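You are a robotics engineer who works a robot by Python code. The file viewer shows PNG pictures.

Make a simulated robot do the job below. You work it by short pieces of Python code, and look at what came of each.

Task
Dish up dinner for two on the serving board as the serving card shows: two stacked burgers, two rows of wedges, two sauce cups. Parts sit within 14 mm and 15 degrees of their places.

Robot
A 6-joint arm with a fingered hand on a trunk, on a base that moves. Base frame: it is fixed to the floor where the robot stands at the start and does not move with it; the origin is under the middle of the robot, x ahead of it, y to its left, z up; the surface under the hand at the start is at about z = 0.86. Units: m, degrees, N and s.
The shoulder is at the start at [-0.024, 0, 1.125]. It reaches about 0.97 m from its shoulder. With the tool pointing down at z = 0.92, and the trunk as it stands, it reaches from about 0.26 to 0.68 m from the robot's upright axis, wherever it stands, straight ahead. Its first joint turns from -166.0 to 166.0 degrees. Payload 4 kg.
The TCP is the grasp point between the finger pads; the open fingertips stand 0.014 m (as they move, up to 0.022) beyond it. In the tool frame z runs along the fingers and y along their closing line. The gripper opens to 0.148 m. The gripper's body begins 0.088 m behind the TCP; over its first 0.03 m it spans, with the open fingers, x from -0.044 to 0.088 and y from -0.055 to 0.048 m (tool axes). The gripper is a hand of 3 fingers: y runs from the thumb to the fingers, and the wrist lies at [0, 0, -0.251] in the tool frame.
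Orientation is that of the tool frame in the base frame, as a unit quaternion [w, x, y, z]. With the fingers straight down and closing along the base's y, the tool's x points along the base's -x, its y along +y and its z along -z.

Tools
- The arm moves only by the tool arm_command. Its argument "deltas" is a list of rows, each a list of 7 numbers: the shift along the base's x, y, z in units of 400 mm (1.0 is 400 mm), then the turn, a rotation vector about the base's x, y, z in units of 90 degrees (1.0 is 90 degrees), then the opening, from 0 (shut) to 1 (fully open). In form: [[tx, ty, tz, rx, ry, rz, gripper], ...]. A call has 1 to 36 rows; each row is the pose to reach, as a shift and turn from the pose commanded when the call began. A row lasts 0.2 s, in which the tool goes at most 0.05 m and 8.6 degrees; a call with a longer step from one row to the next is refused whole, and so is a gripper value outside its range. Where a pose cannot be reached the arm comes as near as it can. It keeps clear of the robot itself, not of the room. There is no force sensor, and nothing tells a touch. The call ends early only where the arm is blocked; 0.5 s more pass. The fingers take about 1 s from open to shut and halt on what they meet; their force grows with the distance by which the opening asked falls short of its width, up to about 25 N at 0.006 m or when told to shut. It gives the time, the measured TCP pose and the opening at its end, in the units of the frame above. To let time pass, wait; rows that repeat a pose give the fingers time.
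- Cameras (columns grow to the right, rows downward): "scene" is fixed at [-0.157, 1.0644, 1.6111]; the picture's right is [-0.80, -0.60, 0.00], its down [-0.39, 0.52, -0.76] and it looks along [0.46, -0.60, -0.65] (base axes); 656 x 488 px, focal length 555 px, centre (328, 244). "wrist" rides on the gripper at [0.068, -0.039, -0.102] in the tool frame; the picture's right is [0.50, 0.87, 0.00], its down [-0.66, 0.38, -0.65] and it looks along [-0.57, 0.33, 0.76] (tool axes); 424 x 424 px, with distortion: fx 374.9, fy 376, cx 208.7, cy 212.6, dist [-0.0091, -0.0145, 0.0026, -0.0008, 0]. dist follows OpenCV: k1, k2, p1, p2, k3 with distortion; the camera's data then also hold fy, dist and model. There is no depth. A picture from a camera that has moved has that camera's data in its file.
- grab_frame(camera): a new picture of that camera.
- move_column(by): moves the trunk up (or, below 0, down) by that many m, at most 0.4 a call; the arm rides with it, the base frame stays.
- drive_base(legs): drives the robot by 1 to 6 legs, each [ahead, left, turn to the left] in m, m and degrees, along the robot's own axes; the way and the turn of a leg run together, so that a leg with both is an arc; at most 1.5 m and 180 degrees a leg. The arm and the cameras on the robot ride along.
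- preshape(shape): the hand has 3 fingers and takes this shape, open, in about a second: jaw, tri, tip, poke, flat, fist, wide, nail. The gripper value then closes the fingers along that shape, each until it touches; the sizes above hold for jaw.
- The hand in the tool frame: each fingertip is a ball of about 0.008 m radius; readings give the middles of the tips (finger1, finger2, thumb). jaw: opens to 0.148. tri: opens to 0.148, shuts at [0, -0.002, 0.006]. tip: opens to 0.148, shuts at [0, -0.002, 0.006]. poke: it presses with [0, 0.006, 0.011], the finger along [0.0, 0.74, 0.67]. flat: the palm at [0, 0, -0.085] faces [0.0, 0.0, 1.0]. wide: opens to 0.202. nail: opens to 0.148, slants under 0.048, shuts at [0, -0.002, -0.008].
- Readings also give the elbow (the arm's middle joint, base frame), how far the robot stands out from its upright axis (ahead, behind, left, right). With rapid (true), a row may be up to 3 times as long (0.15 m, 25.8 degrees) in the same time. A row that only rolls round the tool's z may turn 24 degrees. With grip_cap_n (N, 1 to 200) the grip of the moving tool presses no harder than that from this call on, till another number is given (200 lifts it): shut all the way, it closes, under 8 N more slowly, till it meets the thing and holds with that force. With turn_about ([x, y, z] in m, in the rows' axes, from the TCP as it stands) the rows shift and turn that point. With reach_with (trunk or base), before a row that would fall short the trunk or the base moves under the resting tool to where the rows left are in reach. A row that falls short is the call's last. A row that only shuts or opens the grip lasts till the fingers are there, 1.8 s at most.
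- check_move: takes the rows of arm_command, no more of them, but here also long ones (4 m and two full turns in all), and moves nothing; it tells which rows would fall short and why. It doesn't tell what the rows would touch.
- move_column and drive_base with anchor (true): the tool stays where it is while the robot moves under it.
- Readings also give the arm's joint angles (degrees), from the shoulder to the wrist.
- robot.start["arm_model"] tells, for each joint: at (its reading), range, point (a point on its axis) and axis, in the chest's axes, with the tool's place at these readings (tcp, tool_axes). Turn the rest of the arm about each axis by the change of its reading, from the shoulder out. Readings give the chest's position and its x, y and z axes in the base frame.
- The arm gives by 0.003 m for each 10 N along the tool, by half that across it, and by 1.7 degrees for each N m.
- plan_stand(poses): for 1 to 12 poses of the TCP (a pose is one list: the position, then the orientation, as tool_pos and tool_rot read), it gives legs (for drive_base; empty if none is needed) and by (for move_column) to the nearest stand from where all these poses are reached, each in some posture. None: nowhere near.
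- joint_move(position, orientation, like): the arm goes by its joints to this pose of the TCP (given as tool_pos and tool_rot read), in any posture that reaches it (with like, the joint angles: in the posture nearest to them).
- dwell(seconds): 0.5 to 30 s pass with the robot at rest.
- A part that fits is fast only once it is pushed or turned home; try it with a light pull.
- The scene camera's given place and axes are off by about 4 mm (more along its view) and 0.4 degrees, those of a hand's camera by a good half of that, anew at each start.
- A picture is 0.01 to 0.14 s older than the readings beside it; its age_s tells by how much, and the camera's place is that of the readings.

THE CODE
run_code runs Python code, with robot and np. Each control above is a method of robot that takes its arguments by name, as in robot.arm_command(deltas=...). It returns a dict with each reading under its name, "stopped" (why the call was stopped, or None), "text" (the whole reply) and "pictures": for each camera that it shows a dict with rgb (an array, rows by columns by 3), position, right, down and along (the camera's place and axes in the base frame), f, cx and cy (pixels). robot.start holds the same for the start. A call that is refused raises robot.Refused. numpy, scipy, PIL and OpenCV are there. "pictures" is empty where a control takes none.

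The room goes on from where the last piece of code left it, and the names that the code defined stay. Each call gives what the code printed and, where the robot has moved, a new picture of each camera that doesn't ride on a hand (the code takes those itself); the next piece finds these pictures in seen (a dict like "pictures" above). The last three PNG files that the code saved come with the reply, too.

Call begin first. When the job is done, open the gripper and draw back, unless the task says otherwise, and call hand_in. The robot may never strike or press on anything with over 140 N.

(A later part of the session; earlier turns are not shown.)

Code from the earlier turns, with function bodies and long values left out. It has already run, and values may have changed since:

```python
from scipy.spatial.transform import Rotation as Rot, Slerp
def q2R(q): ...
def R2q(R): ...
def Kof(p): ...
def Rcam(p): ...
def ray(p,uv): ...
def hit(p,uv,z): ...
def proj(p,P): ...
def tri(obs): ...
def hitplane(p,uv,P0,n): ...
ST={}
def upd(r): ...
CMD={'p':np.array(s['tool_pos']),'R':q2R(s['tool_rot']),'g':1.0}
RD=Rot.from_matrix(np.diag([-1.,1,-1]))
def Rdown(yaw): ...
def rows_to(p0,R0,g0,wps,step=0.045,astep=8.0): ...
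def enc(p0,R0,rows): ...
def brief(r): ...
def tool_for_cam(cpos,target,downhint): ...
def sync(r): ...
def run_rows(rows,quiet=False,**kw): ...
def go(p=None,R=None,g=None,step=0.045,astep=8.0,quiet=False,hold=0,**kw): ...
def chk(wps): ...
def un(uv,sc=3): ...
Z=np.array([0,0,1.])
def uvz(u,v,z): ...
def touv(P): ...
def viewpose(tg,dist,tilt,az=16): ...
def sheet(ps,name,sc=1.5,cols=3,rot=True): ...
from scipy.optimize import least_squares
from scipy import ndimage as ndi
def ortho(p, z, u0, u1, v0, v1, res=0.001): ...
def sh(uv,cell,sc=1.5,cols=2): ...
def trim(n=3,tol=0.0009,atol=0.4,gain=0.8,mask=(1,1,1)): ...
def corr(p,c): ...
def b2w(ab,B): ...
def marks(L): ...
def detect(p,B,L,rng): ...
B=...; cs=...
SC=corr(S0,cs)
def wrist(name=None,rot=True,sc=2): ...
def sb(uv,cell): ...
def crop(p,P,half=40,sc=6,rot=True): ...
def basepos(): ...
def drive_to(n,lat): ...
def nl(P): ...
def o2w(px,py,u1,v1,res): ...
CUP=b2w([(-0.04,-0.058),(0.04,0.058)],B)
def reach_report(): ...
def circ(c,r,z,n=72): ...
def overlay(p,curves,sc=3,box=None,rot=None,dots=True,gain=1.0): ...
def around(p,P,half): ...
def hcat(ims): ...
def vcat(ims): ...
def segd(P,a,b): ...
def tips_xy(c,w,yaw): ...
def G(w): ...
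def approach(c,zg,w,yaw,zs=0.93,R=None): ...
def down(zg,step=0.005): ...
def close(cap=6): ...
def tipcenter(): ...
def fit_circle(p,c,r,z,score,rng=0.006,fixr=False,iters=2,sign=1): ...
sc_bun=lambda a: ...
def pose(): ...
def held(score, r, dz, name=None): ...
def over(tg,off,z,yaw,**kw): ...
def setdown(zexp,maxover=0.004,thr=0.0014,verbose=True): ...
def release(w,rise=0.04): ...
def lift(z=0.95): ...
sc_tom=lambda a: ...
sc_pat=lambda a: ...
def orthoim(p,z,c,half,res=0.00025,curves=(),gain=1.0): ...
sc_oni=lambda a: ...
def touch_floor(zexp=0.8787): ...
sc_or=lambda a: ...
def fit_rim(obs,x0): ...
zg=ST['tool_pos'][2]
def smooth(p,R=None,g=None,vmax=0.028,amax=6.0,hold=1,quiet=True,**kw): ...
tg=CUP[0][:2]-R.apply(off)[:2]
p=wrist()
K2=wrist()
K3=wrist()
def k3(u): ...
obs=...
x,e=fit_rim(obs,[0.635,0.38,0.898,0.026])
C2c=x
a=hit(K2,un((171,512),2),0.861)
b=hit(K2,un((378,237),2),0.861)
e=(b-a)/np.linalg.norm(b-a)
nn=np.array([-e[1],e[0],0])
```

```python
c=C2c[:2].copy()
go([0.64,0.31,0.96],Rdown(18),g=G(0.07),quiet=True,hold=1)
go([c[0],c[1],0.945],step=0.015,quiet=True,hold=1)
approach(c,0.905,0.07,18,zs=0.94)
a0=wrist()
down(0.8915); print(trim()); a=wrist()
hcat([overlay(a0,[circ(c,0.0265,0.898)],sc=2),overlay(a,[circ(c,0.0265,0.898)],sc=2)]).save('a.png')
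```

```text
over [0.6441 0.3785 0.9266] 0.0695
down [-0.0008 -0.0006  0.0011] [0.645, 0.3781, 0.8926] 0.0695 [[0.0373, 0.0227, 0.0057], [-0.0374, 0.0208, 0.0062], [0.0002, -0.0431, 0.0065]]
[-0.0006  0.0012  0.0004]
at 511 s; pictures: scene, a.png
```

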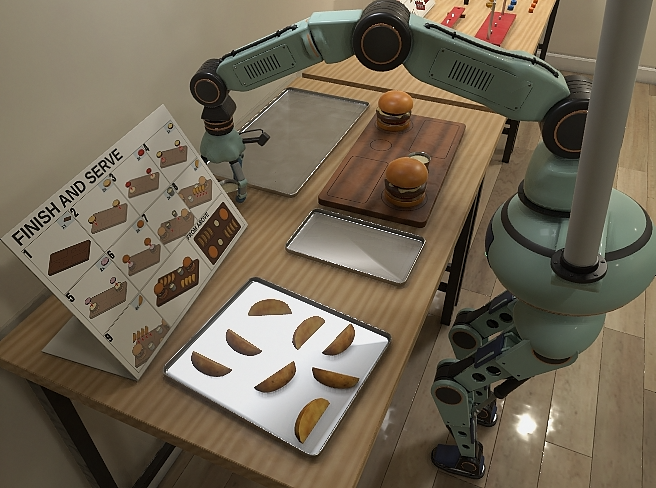

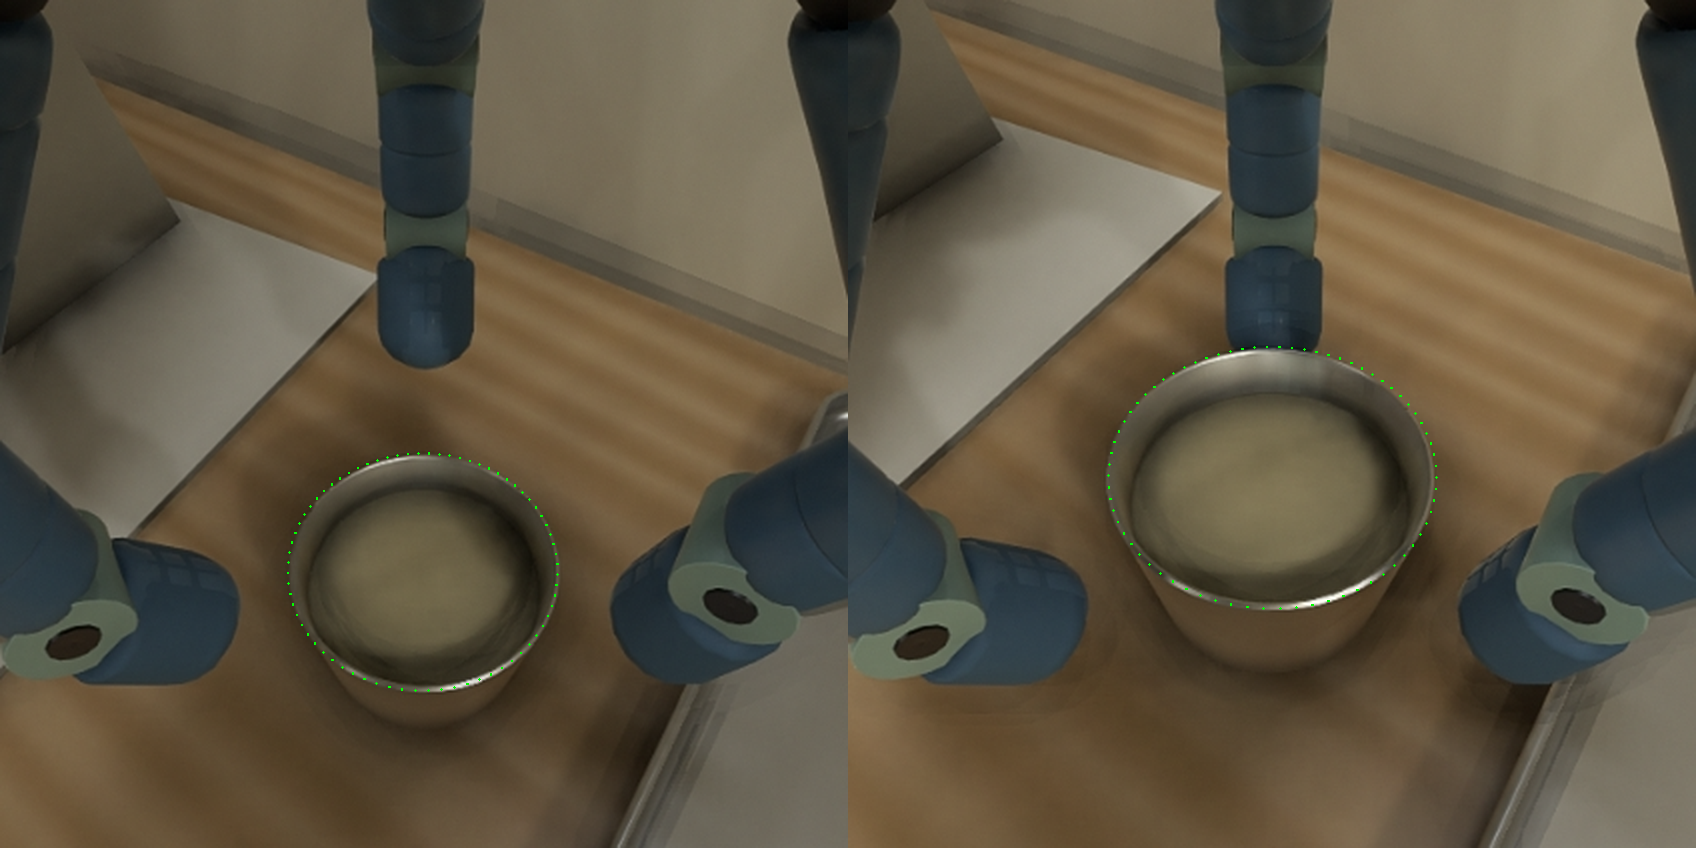

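```python
close(5); zg=ST['tool_pos'][2]
go(CMD['p']+[0,0,0.016],step=0.004,hold=1); print(tipcenter()); a=wrist()
assert 0.04<ST['grip_width']<0.055
smooth([*CMD['p'][:2],0.945],vmax=0.012)
smooth([0.63,0.24,0.96])
off=tipcenter()[0]; R=Rdown(-45); tg=CUP[1][:2]-R.apply(off)[:2]
smooth([0.53,0.10,0.96],R)
smooth([*tg,0.95],vmax=0.02); print(trim(),ST['grip_width'])
b=wrist()
hcat([overlay(a,[],sc=2),overlay(b,[circ(CUP[1],0.027,B[3])],sc=2)]).save('a.png')
```

```text
closed [0.6453, 0.38, 0.8917] 0.0465 [[0.0279, 0.0162, 0.0056], [-0.0275, 0.0167, 0.0064], [0.0006, -0.0306, 0.0051]]
t=514.2 pos [0.6462, 0.3797, 0.9077] rot [0.001, -0.154, 0.988, -0.001] w 0.0465 j [-14.3, 55.9, 0.0, 49.9, -2.3, 66.8, -79.4] stop None
(array([0.0001, 0.0011, 0.0057]), np.float64(0.03168135050008726))
[-0.0001 -0.0003 -0.0001] 0.0459
at 523 s; pictures: scene, a.png
```

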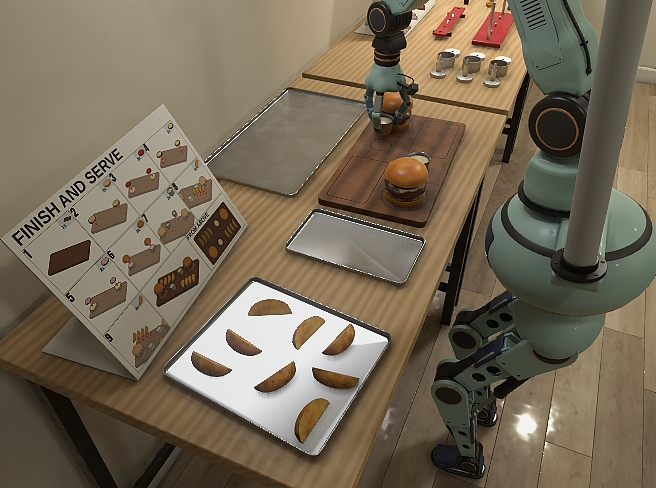

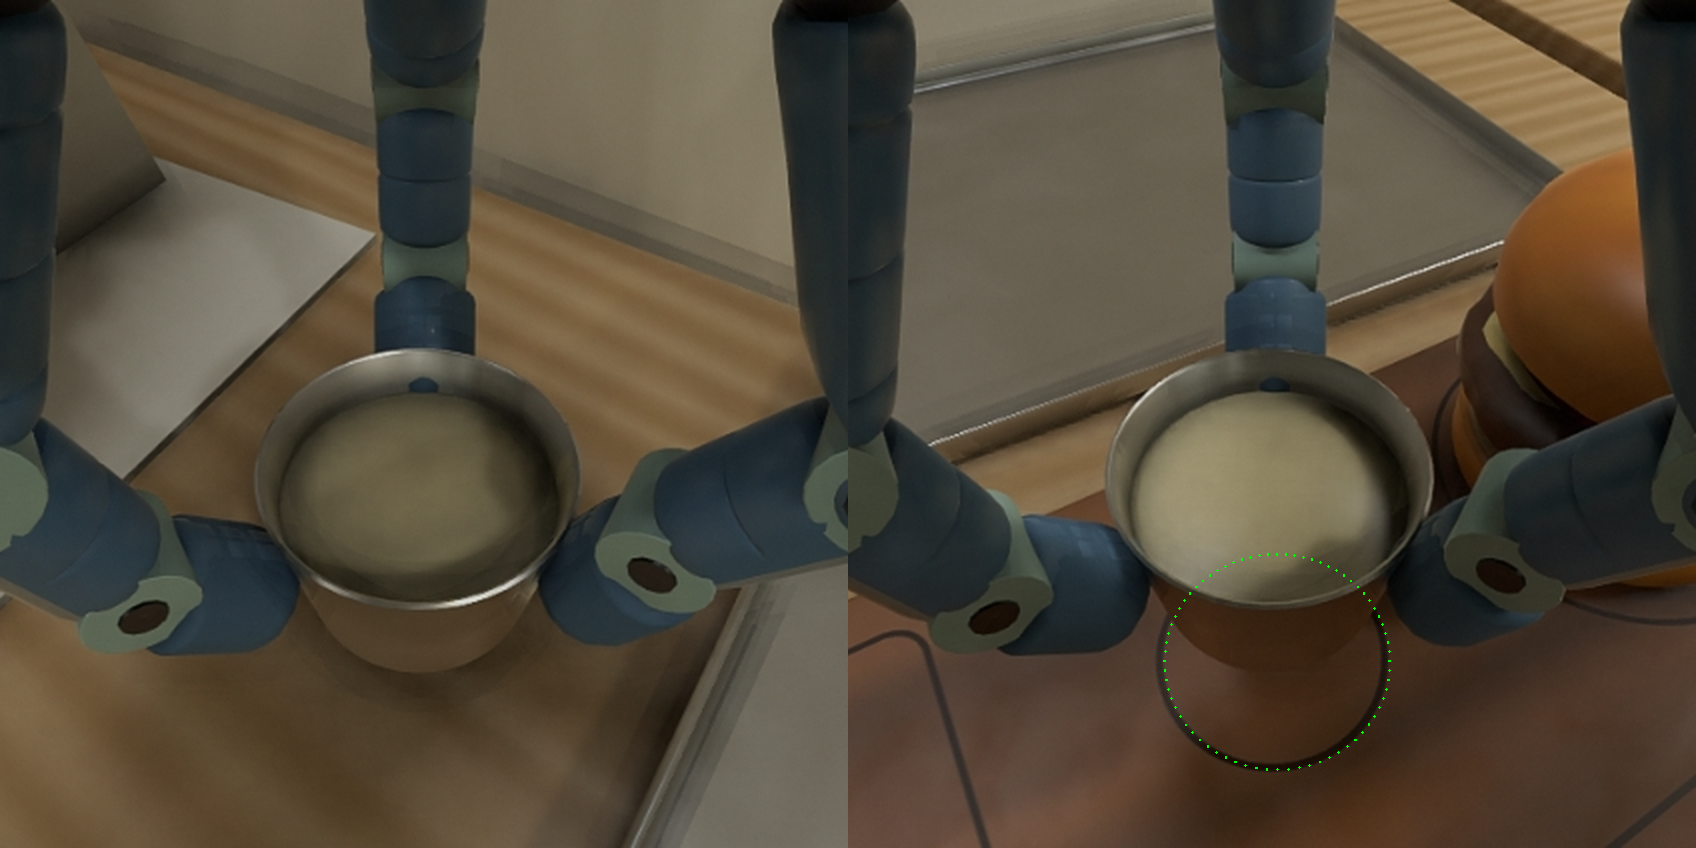

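```python
smooth([*tg,0.917],vmax=0.01); print(trim())
setdown(zg+0.0185,maxover=0.004)
b=wrist()
release(0.068,0.095)
p=wrist()
hcat([overlay(b,[circ(CUP[1],0.027,B[3])],sc=2),overlay(p,[circ(CUP[1],0.027,B[3]),circ(CUP[1],0.0265,B[3]+0.038)],sc=2)]).save('a.png')
```

```text
[-0.     -0.0007  0.0011]
setdown [(0.9132, 0.9124), (0.9122, 0.9114), (0.9112, 0.9116), (0.9102, 0.9101), (0.9092, 0.9107)]
released [0.478, -0.0006, 0.911] 0.0675
at 533 s; pictures: scene, a.png
```

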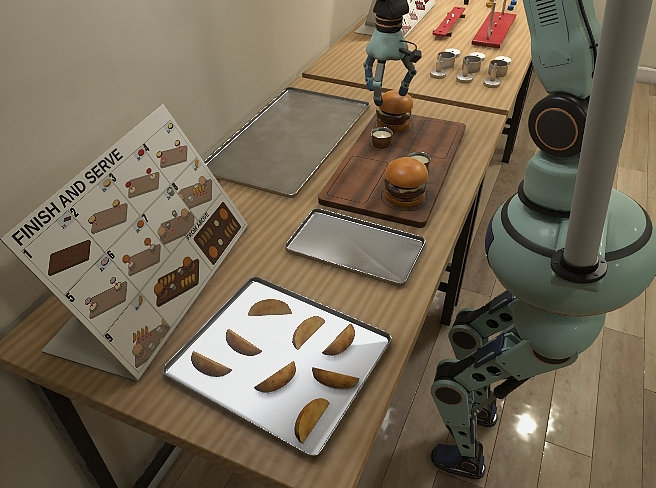

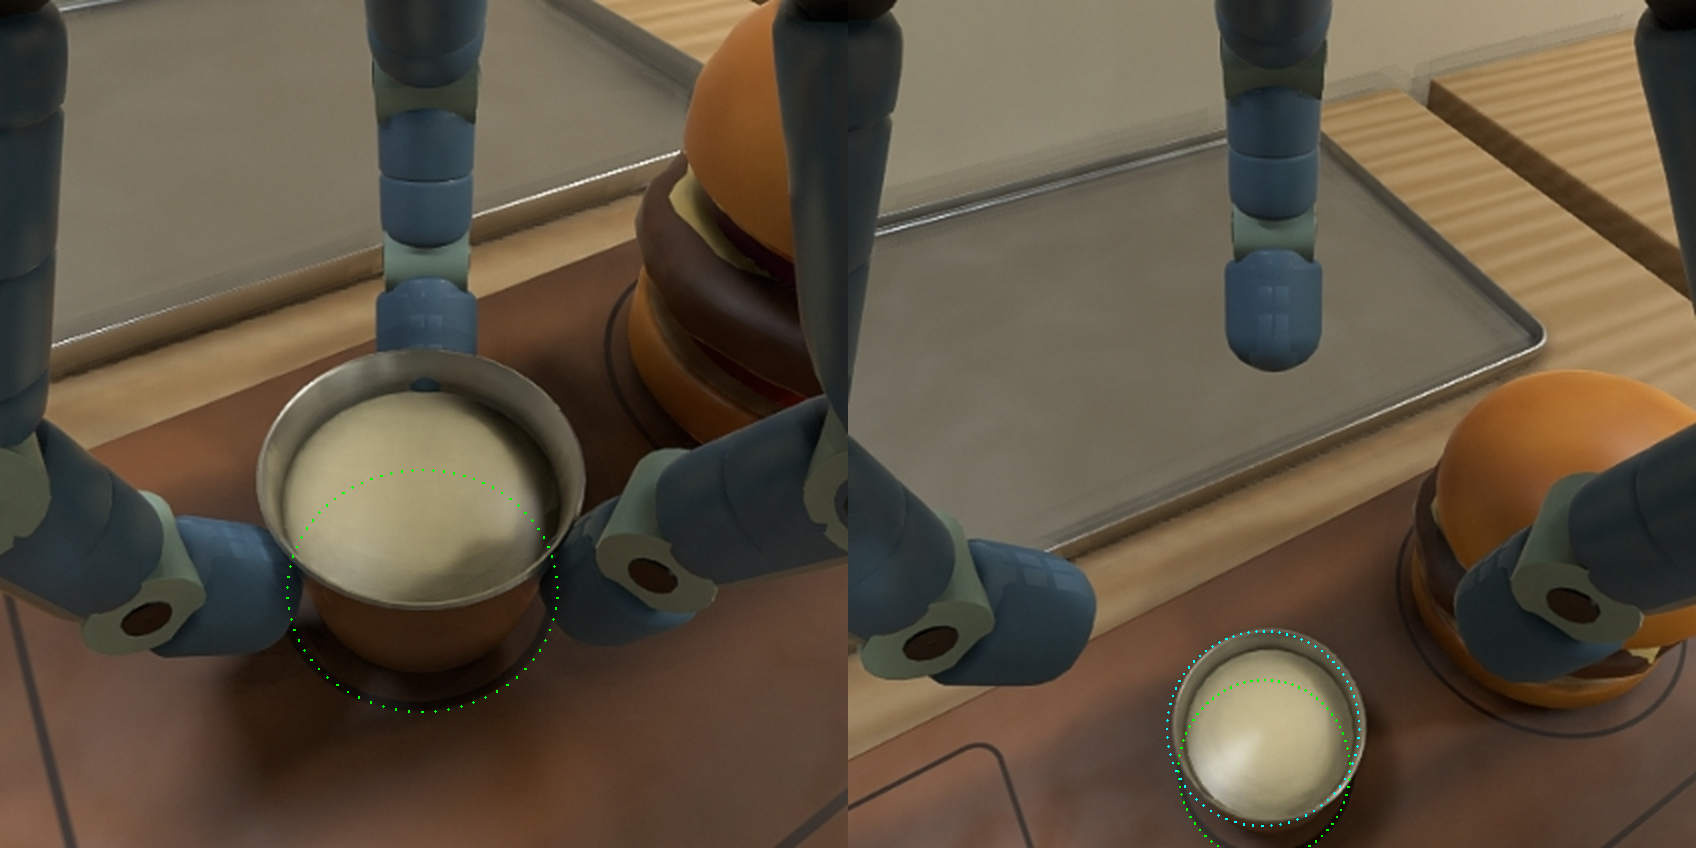

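```python
go([0.44,0.10,1.08],Rdown(0),g=1,quiet=True)
r=drive_to(0.03,0.28)
WV=[]
for tg,dist,tilt,az in [((0.30,0.65,0.87),0.44,12,40),((0.20,0.62,0.87),0.31,12,50),((0.33,0.68,0.87),0.31,15,50),((0.2,0.69,0.87),0.31,15,70)]:
    p,R=viewpose(tg,dist,tilt,az); c=chk([(p,R)]); print(p,c)
    if 'every' in c: go(p,R,hold=1,quiet=True); trim(); WV.append(wrist())
sheet(WV,'a.png',cols=2)
```

```text
t=537.8 pos [0.3477, 0.3129, 1.081] rot [0.002, 0.004, 1.0, -0.002] w 0.1477 j [8.9, 0.9, 0.0, 114.8, 1.2, 56.6, -85.8] stop None
base (np.float64(0.0362), np.float64(0.2851), 13.2) [-0.275, 0.042] [-0.0841, 0.2723, 1.1283]
[0.246  0.6045 1.1729] every row is in reach
[0.1721 0.5865 1.0458] every row is in reach
[0.2962 0.6395 1.0432] every row is in reach
[0.1821 0.6404 1.0432] every row is in reach
at 549 s; pictures: scene, a.png
```

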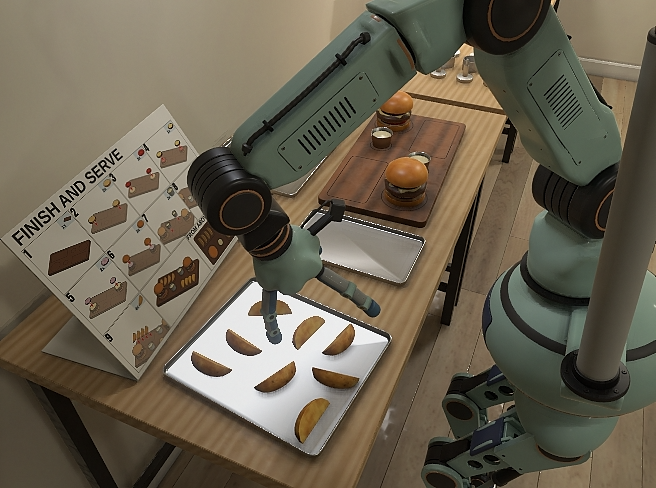

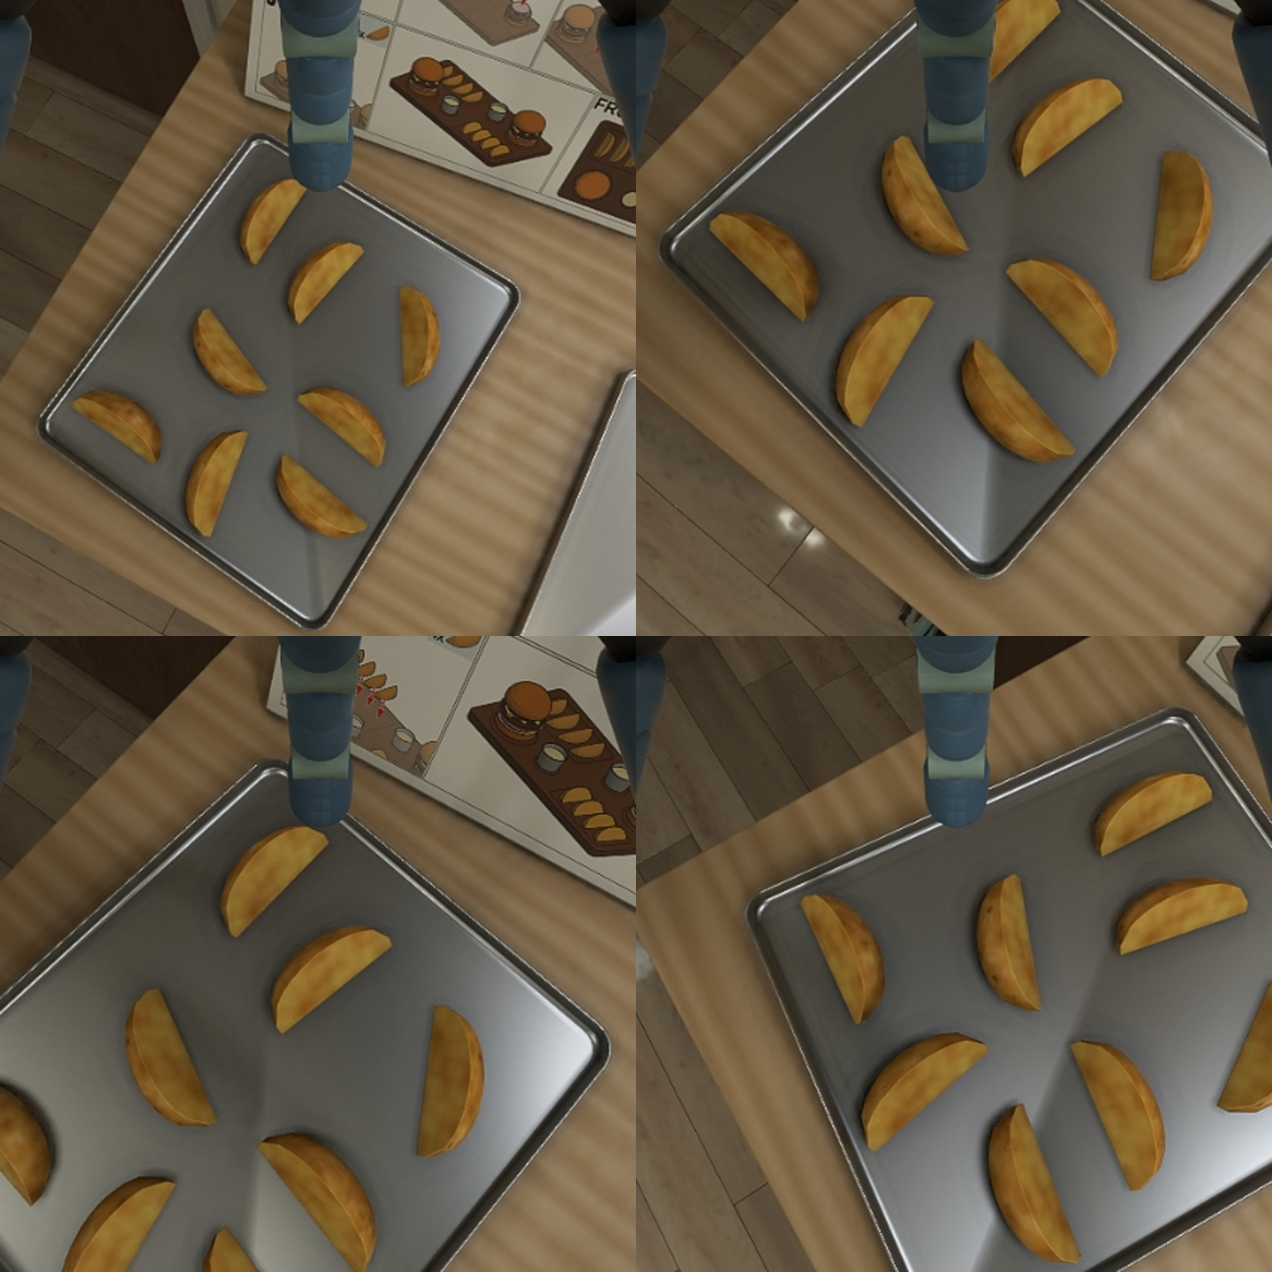

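```python
from scipy.spatial import ConvexHull
ZT=0.8635
def wmodel(shp):
    Lh,r0,th,ex=shp
    t=np.sin(np.linspace(-np.pi/2,np.pi/2,21)); x=t*Lh; rho=r0*np.maximum(1-t*t,0)**ex
    an=np.linspace(0,th,6)
    P=[np.c_[x,rho*np.cos(a),rho*np.sin(a)] for a in an]
    return np.vstack(P)
def wworld(w,shp,z=ZT):
    # w: middle of the thin edge (x,y), direction of the skin (deg)
    a=np.radians(w[2]); ey=np.array([np.cos(a),np.sin(a),0]); ex=np.array([np.sin(a),-np.cos(a),0]); M=wmodel(shp)
    return np.array([w[0],w[1],z])+M[:,:1]*ex+M[:,1:2]*ey+M[:,2:]*Z
def wmask(p,thr=0.30):
    a=ndi.gaussian_filter(p['rgb'].astype(float),(0.5,0.5,0)); return (a[...,0]-a[...,2])/(a.sum(-1)+20)
def hull_edges(p,X):
    uv=proj(p,X); h=ConvexHull(uv); return uv[h.vertices],h.equations
def outline_pts(p,X,rng,score=None,minj=0.05):
    g=wmask(p) if score is None else score; poly,eq=hull_edges(p,X); H,W=g.shape; out=[]
    cl=np.vstack([poly,poly[:1]]); s=np.r_[0,np.cumsum(np.linalg.norm(np.diff(cl,axis=0),axis=1))]
    for si in np.linspace(0,s[-1],60,endpoint=False):
        i=min(np.searchsorted(s,si,side='right')-1,len(poly)-1); e=(cl[i+1]-cl[i])/(s[i+1]-s[i]); q=cl[i]+e*(si-s[i]); n=np.array([e[1],-e[0]])
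        ts=np.arange(-rng-1.5,rng+1.5,0.25); uv=q+ts[:,None]*n
        if uv.min()<1 or uv[:,0].max()>W-2 or uv[:,1].max()>H-2: continue
        px=p['rgb'][np.round(uv[:,1]).astype(int),np.round(uv[:,0]).astype(int)].astype(int)
        if (px[:,2]>px[:,0]+8).any(): continue
        v=ndi.map_coordinates(g,uv[:,::-1].T,order=1); d=v[:-12]-v[12:]; k=np.argmax(d)
        if d[k]>minj and 0<k<len(d)-1: out.append(uv[k+6])
    return np.array(out).reshape(-1,2)
def hull_res(p,X,pts):
    poly,eq=hull_edges(p,X); return (pts@eq[:,:2].T+eq[:,2]).max(1)
ends=[((256,265),(305,186)),((299,324),(363,249)),((401,287),(406,387))[::-1],((267,390),(208,309))[::-1],((298,398),(380,467))[::-1],((73,405),(156,463))[::-1],((207,537),(247,432)),((283,455),(367,526))]
skin=[(245,215),(300,270),(438,335),(205,360),(362,405),(135,405),(188,485),(295,515)]
WG=[]
for (a,b),s_ in zip(ends,skin):
    A=hit(WV[0],sh(a,0),ZT);Bb=hit(WV[0],sh(b,0),ZT);S_=hit(WV[0],sh(s_,0),ZT); m=(A+Bb)/2; e=(Bb-A); n=np.array([-e[1],e[0],0]); n*=np.sign(n@(S_-m))
    WG.append([m[0],m[1],np.degrees(np.arctan2(n[1],n[0]))]); print(np.round(WG[-1],3),np.linalg.norm(e))
WG=np.array(WG); shp=np.array([0.04,0.029,np.radians(54),0.5])
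MS=[wmask(p) for p in WV]
for rng in (5,3,2):
    PT={(i,j):outline_pts(p,wworld(WG[i],shp),rng,MS[j]) for i in range(8) for j,p in enumerate(WV)}
    PT={k:v for k,v in PT.items() if len(v)>25}
    def res(x):
        W_=x[:24].reshape(8,3); return np.concatenate([hull_res(WV[j],wworld(W_[i],x[24:]),v) for (i,j),v in PT.items()])
    f=least_squares(res,np.r_[WG.ravel(),shp],loss='soft_l1',f_scale=0.7,x_scale=np.r_[[0.001,0.001,1]*8,0.001,0.001,0.02,0.02],max_nfev=15)
    WG=f.x[:24].reshape(8,3); shp=f.x[24:]; print(shp,np.degrees(shp[2]),np.std(f.fun),len(PT))
print(WG)
overlay(WV[1],[wworld(w,shp) for w in WG],sc=3).save('a.png')
```

```text
[  0.341   0.726 100.068] 0.07844837815278019
[ 0.328  0.661 90.139] 0.08024517345747795
[  0.333   0.592 -48.989] 0.07932667184503035
[  0.241   0.686 166.903] 0.0796312132617528
[0.243 0.584 0.231] 0.0802181209210009
[0.133 0.714 7.038] 0.07884284546849678
[  0.161   0.624 109.921] 0.0801596283584028
[   0.204    0.566 -179.264] 0.08030323779636163
[0.0394 0.0302 1.0231 0.4154] 58.621133274890624 0.6349836566334955 29
[0.0394 0.0302 1.0314 0.4148] 59.097091482553274 0.6383702690675406 29
[0.0393 0.0302 1.0742 0.4162] 61.54889788923746 0.5971621040103842 29
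[[   0.341     0.7252   97.6085]
 [   0.3271    0.6609   88.7472]
 [   0.3317    0.5949  -49.9598]
 [   0.2433    0.6872  166.9197]
 [   0.2416    0.5866    0.2535]
 [   0.1317    0.7151    6.4683]
 [   0.162     0.6235  110.4786]
 [   0.2064    0.5674 -179.9676]]
at 549 s; pictures: a.png
```

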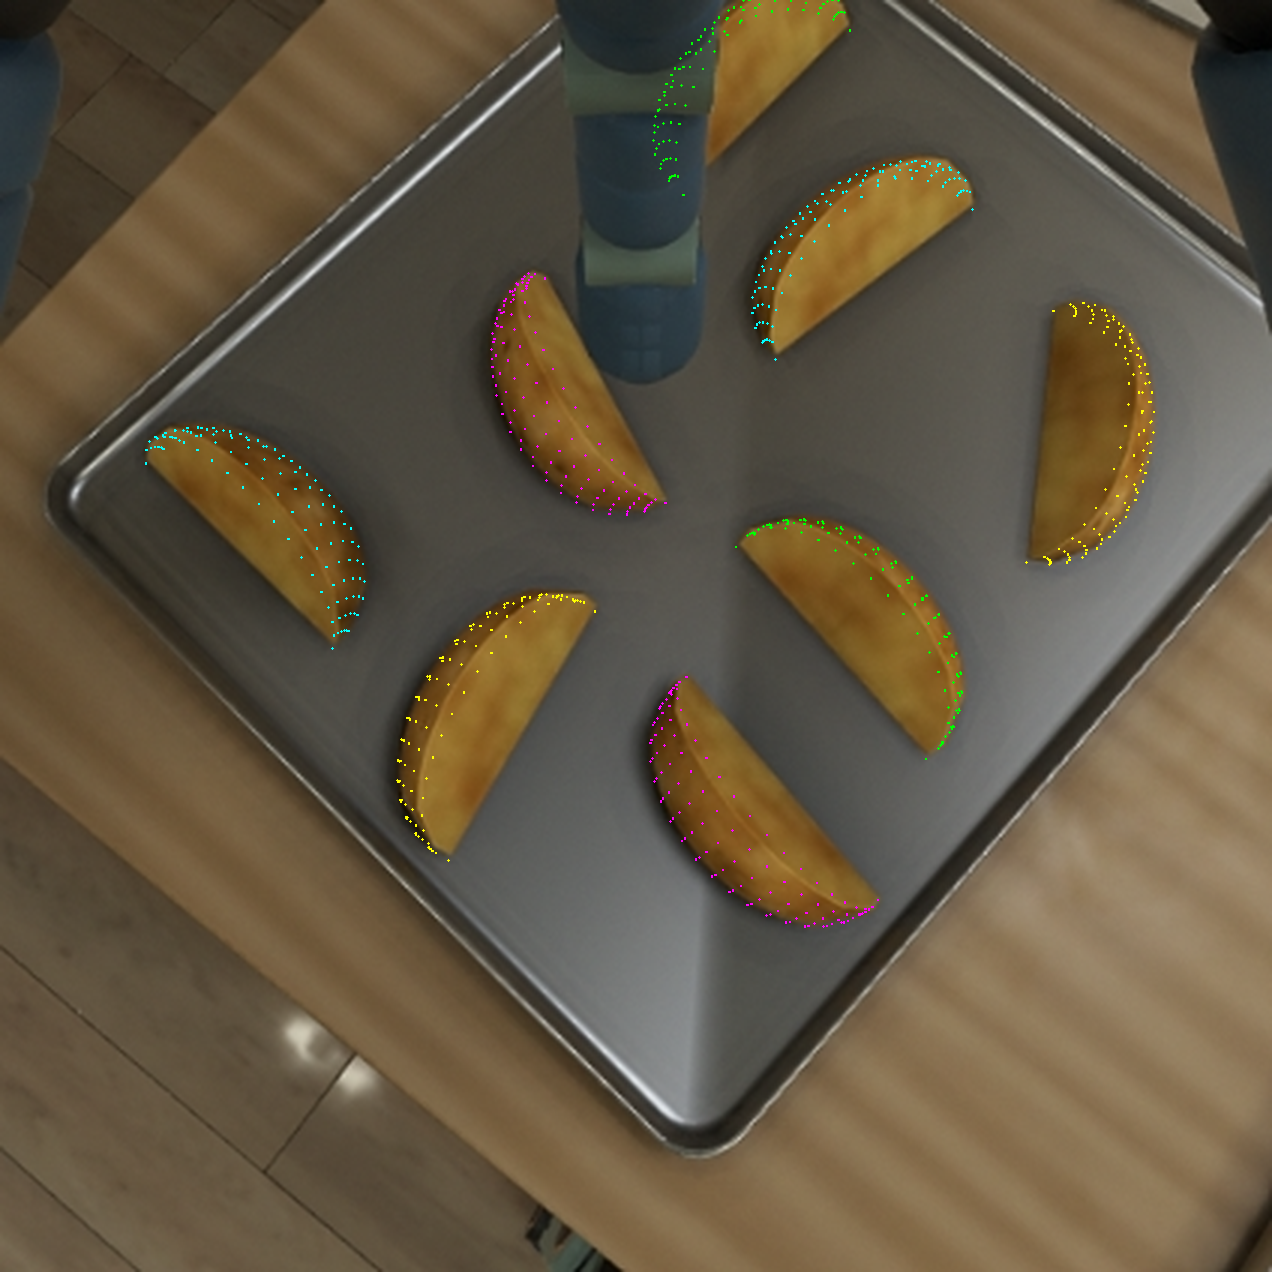

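```python
shp[2]=np.radians(57)
go([0.25,0.60,1.0],Rdown(0),quiet=True)
ims=[];HP={}
for w in (0.048,0.033):
    go(g=G(w),quiet=True,hold=1); p=wrist(); HP[w]=(p,pose(),np.array(ST['fingertips'])); ims.append(p); print(ST['fingertips'])
sheet(ims,'a.png',sc=2)
S2=corr(robot.grab_frame(camera='scene')['pictures']['scene'],cs); tp,R=pose()
cv=[]
for a in (150,30,270):
    d=np.array([np.cos(np.radians(a)),np.sin(np.radians(a)),0])
    cv.append(np.array([tp+d*r+Z*z for r in (0.02,0.03,0.04,0.05,0.06,0.07) for z in np.arange(-0.01,0.11,0.01)]))
overlay(S2,cv,sc=6,box=around(S2,tp+Z*0.05,90)).save('b.png')
```

```text
[[0.0256, 0.0149, 0.0046], [-0.0267, 0.0147, 0.0058], [0.0005, -0.0314, 0.0061]]
[[0.0206, 0.0121, 0.0059], [-0.0219, 0.012, 0.0049], [0.0001, -0.0247, 0.0065]]
at 554 s; pictures: scene, a.png, b.png
```

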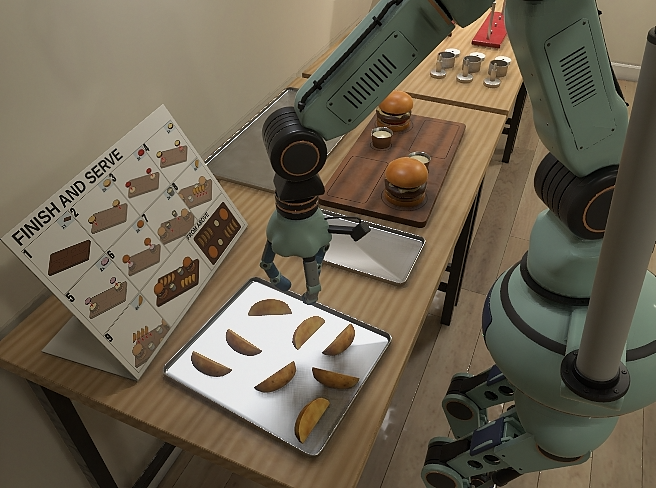

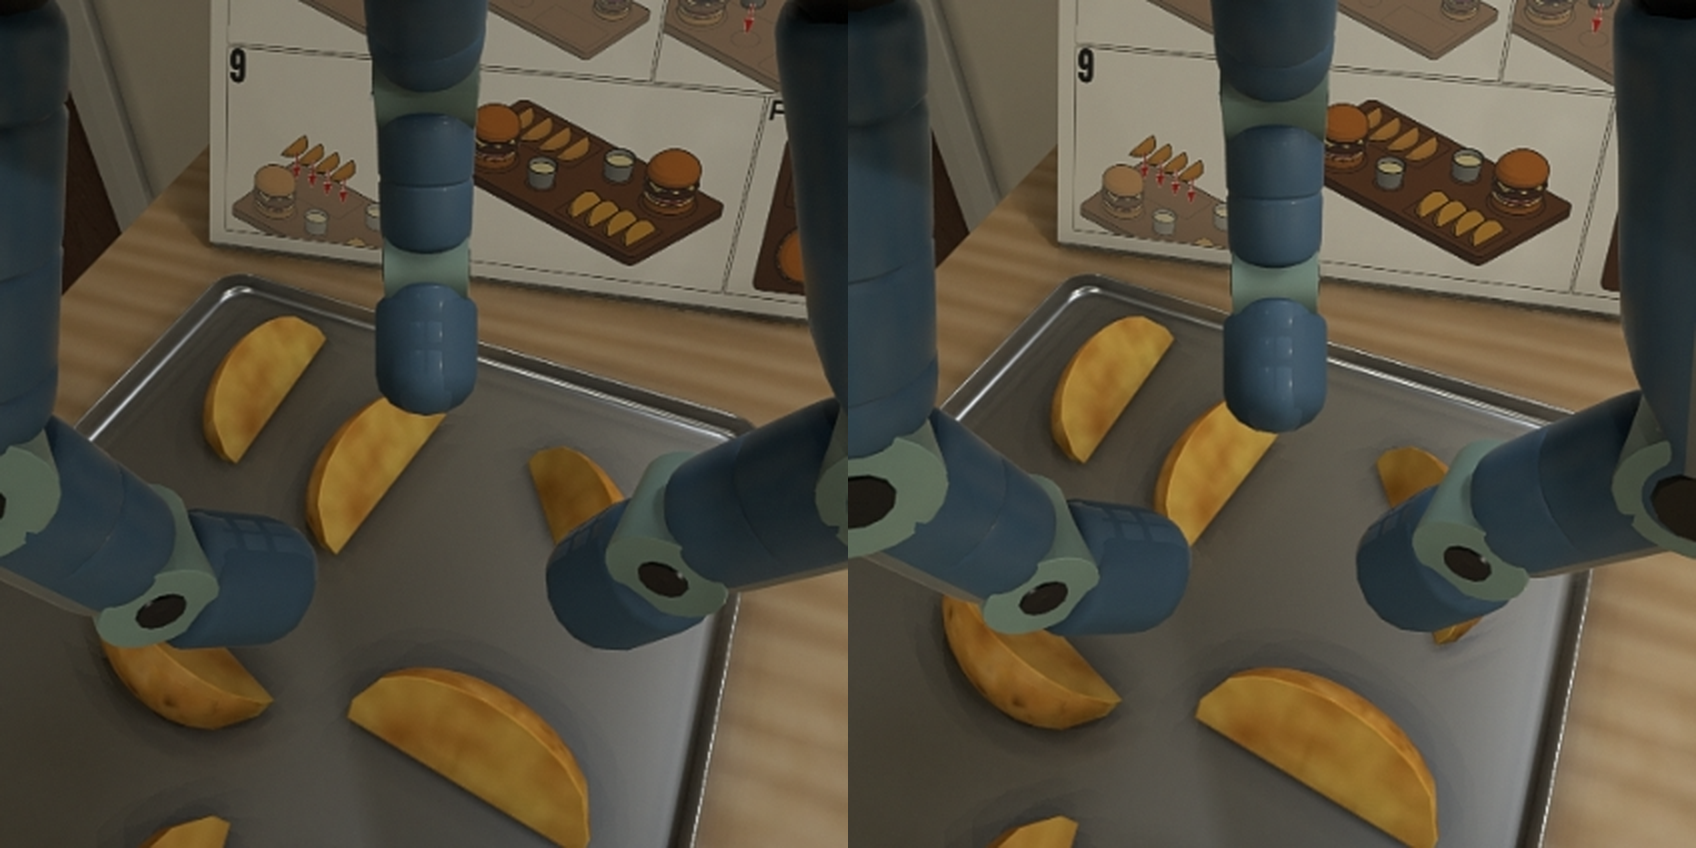

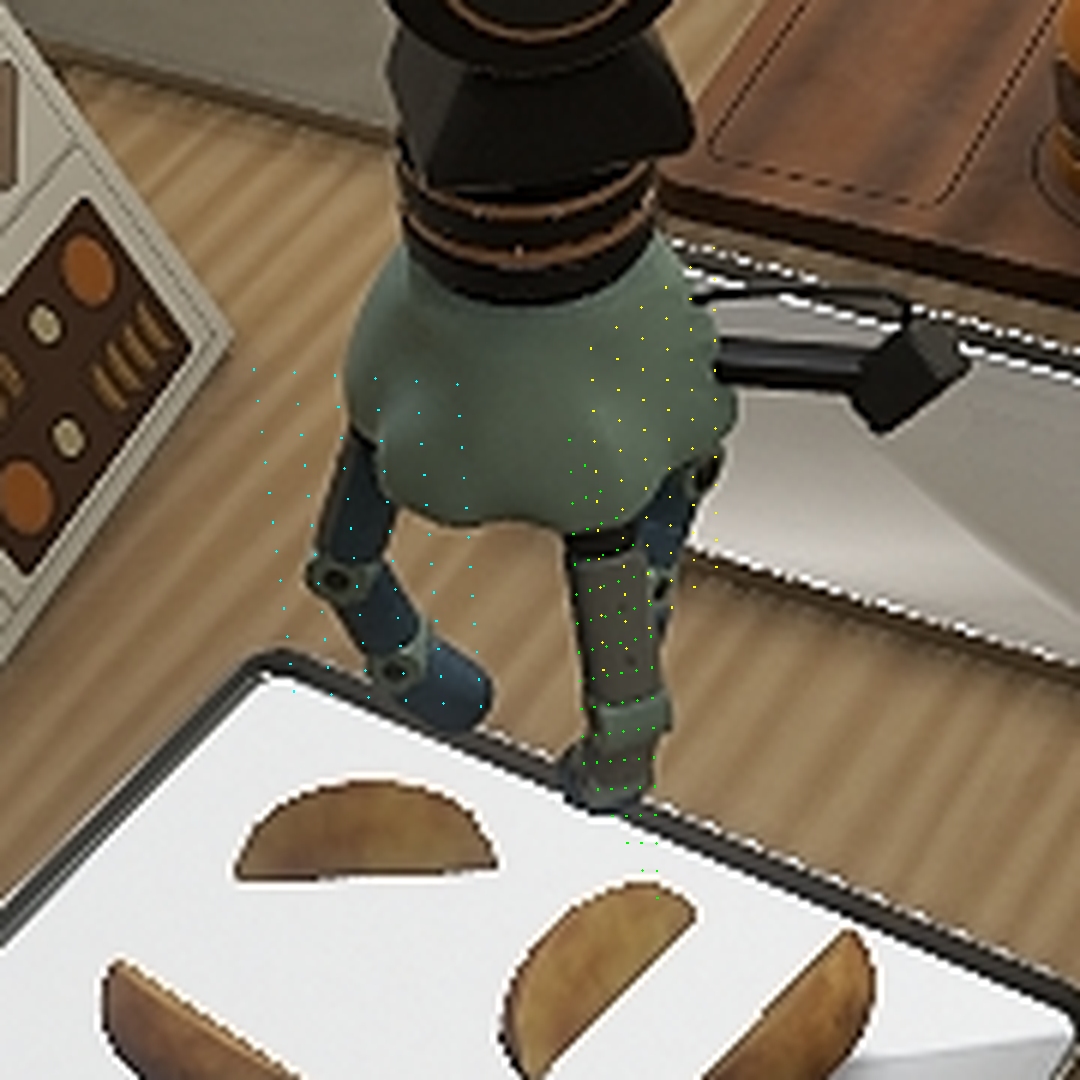

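```python
for w,off_,pts in [(0.048,0,dict(th_dip=(662,578),f1_dip=(162,610),f1_pip=(-18,510))),(0.033,848,dict(th_dip=(1467,563),th_pip=(1688,510),f1_dip=(1043,598),f1_pip=(864,502)))]:
    p,(tp,R),T=HP[w]
    for k,u in pts.items():
        if k.startswith('th'): d=np.array([0,-1.,0]); n=np.array([1.,0,0])
        else: d=np.array([0.866,0.5,0]); n=np.array([0.5,-0.866,0])
        X=R.inv().apply(hitplane(p,un((u[0]-off_,u[1]),2),tp+R.apply(n*0.0095),R.apply(n))-tp); print(w,k,'r',round(X@d,4),'z',round(X[2],4))
```

```text
0.048 th_dip r 0.0415 z -0.0177
0.048 f1_dip r 0.0436 z -0.0113
0.048 f1_pip r 0.0531 z -0.0414
0.033 th_dip r 0.036 z -0.0167
0.033 th_pip r 0.0535 z -0.0415
0.033 f1_dip r 0.0393 z -0.0105
0.033 f1_pip r 0.0502 z -0.0407
at 554 s; pictures: none, as the robot has not moved
```

```python
def wdir(w): a=np.radians(w[2]); return np.array([np.sin(a),-np.cos(a),0]),np.array([np.cos(a),np.sin(a),0])
def wgrasp(w,zf=ZT,tilt=7,yc=0.0222,h=0.018):
    ex,ey=wdir(w); R=Rot.from_rotvec(np.cross(Z,ey)*np.radians(tilt))*Rdown(w[2]-90)
    return np.array([w[0],w[1],zf])+ey*yc+Z*h,R
def fit_wedge(ps,w0,z=ZT,rngs=(6,3,2)):
    w=np.array(w0,float); ms=[wmask(p) for p in ps]
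    for rng in rngs:
        pts=[outline_pts(p,wworld(w,shp,z),rng*0.3/np.linalg.norm(p['position']-np.r_[w[:2],z]),m) for p,m in zip(ps,ms)]
        f=least_squares(lambda x:np.concatenate([hull_res(p,wworld(x,shp,z),q) for p,q in zip(ps,pts) if len(q)]),w,loss='soft_l1',f_scale=0.7,x_scale=[0.001,0.001,1])
        w=f.x
    return w,round(float(np.median(np.abs(f.fun))),2),len(f.fun)
def goyaw(p,R,g=None,**kw):
    # turn by way of yaw 0 side that keeps joint 6 in range
    def yaw(R): m=(R*RD.inv()).as_matrix(); return np.degrees(np.arctan2(m[1,0],m[0,0]))
    def wrap(y): return (y+220)%360-220
    y0,y1=wrap(yaw(CMD['R'])),wrap(yaw(R)); p=np.array(p,float); g=CMD['g'] if g is None else g
    if abs(y1-y0)>120:
        wps=[(CMD['p']+(p-CMD['p'])*t,Rdown(y0+(y1-y0)*t),g) for t in (1/3,2/3)]+[(p,R,g)]
    else: wps=[(p,R,g)]
    rows=rows_to(CMD['p'],CMD['R'],CMD['g'],wps,kw.pop('step',0.04),kw.pop('astep',8.0))
    return run_rows(rows+[rows[-1]],True,**kw)
def wapproach(i):
    p,R=wgrasp(WG[i]); print(chk([(p+Z*0.06,R),(p,R)]))
    goyaw(p+Z*0.10,R,G(0.09)); go(p+Z*0.055,quiet=True,hold=1); trim()
    a=wrist(); w,e,n=fit_wedge([a],WG[i]); print('wedge',WG[i],'->',w,e,n)
    assert np.linalg.norm(w[:2]-WG[i][:2])<0.005 and abs(w[2]-WG[i][2])<6
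    w=WG[i]+(w-WG[i])*0.6; WG[i]=w
    p,R=wgrasp(w); go(p+Z*0.03,R,G(0.049),quiet=True,hold=1); trim()
    go(p+Z*0.004,step=0.008,quiet=True,hold=1); trim()
    go(p,step=0.002,quiet=True,hold=1); print('at',trim(n=2),ST['joint angles'])
    return a
i=1
a=wapproach(i); b=wrist()
hcat([overlay(a,[wworld(WG[i],shp)],sc=2),overlay(b,[wworld(WG[i],shp)],sc=2)]).save('a.png')
```

```text
every row is in reach
wedge [ 0.3271  0.6609 88.7472] -> [ 0.3278  0.6611 89.469 ] 0.32 60
at [ 0.0001 -0.0005  0.0012] [-35.7, 42.3, 0.0, 85.6, -11.3, 51.9, -32.9]
at 563 s; pictures: scene, a.png
```

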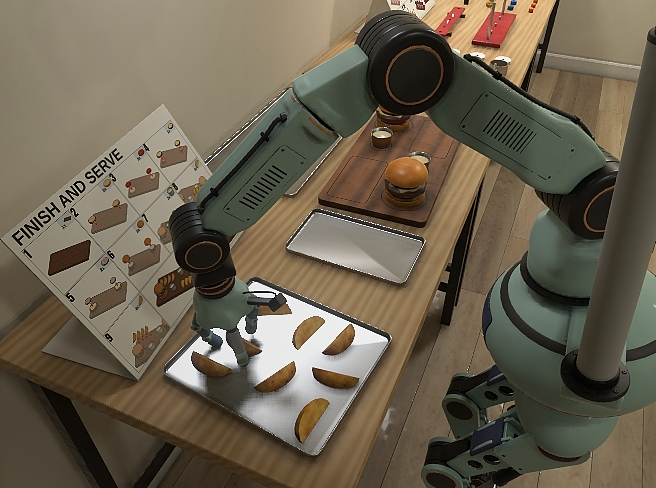

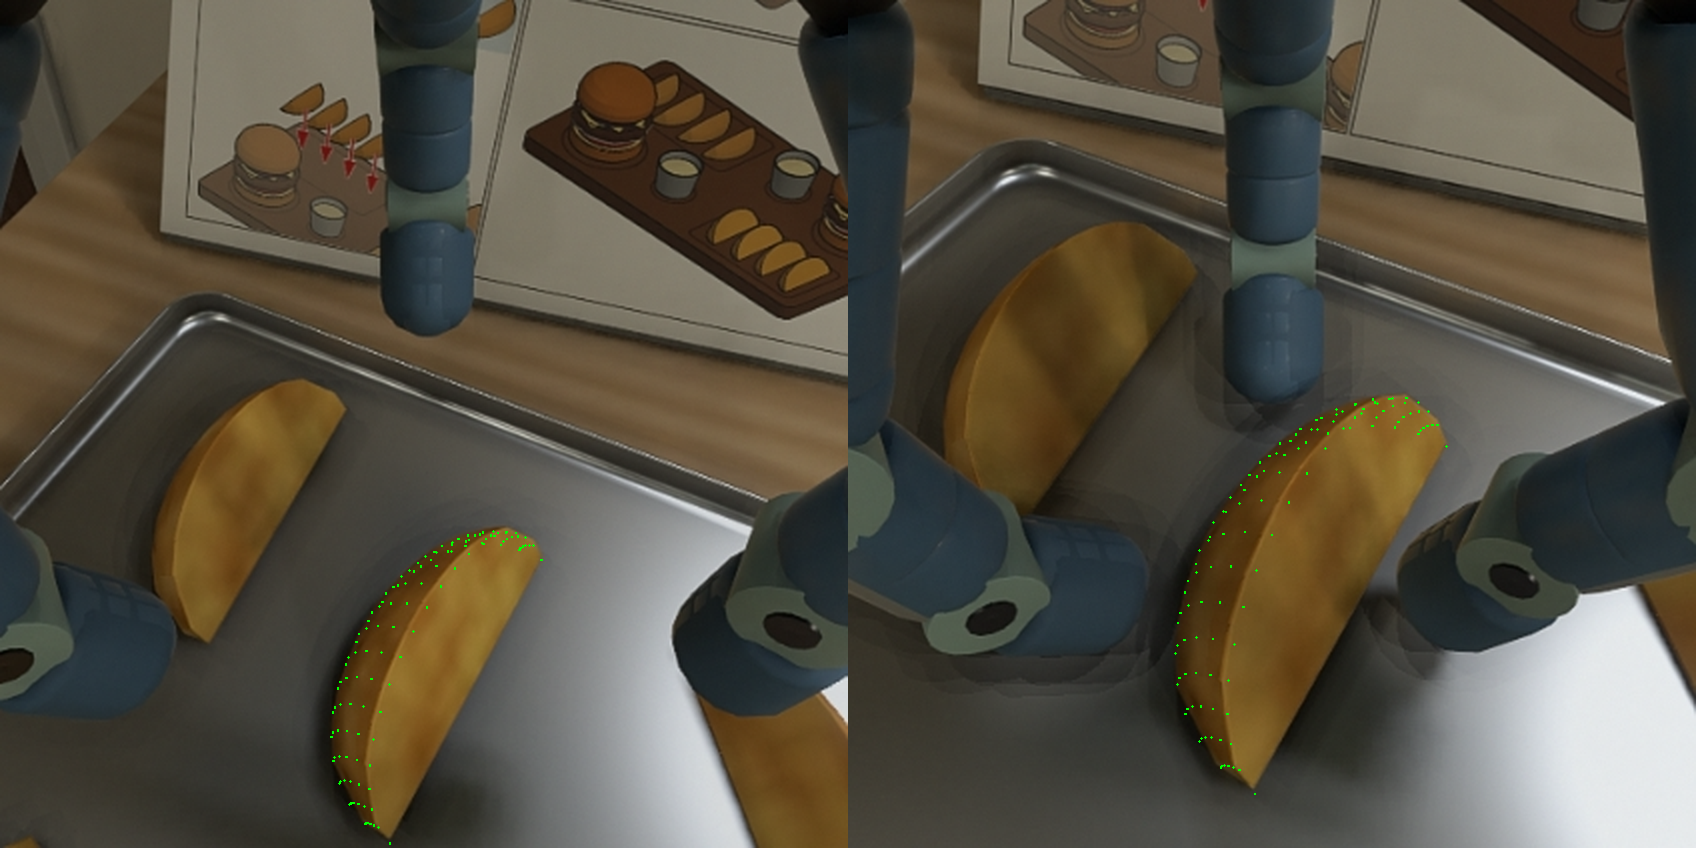

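```python
shp[2]=np.radians(48)
def wgrasp(w,zf=ZT,tilt=12,yc=0.0243,h=0.0187):
    ex,ey=wdir(w); R=Rot.from_rotvec(np.cross(Z,ey)*np.radians(tilt))*Rdown(w[2]-90)
    return np.array([w[0],w[1],zf])+ey*yc+Z*h,R
w,e,n=fit_wedge([a,b],WG[i]); print(w,e,n); WG[i]=w
p,R=wgrasp(w); go(p+Z*0.003,R,G(0.046),astep=2.5,quiet=True,hold=1); trim()
go(p,step=0.002,quiet=True,hold=1); print(trim(n=2))
a=wrist()
close(4); zg=ST['tool_pos'][2]; b=wrist(); gp=pose()
go(CMD['p']+[0,0,0.012],step=0.003,hold=1); print(ST['fingertips']); c=wrist()
sheet([a,b,c],'a.png',sc=1.4)
```

```text
[ 0.3279  0.6612 89.3508] 0.35 120
[0.0007 0.0002 0.0008]
closed [0.3272, 0.6868, 0.8837] 0.0223 [[0.016, 0.0104, 0.0049], [-0.0175, 0.0111, 0.0058], [0.0, -0.0179, 0.0063]]
t=570.0 pos [0.3288, 0.6853, 0.8942] rot [0.0, 0.008, 0.995, -0.102] w 0.0162 j [-37.2, 43.8, 0.0, 81.1, -14.0, 59.0, -30.4] stop None
[[0.0124, 0.0077, 0.0038], [-0.0121, 0.0071, 0.0035], [-0.0008, -0.0109, 0.0054]]
at 570 s; pictures: scene, a.png
```

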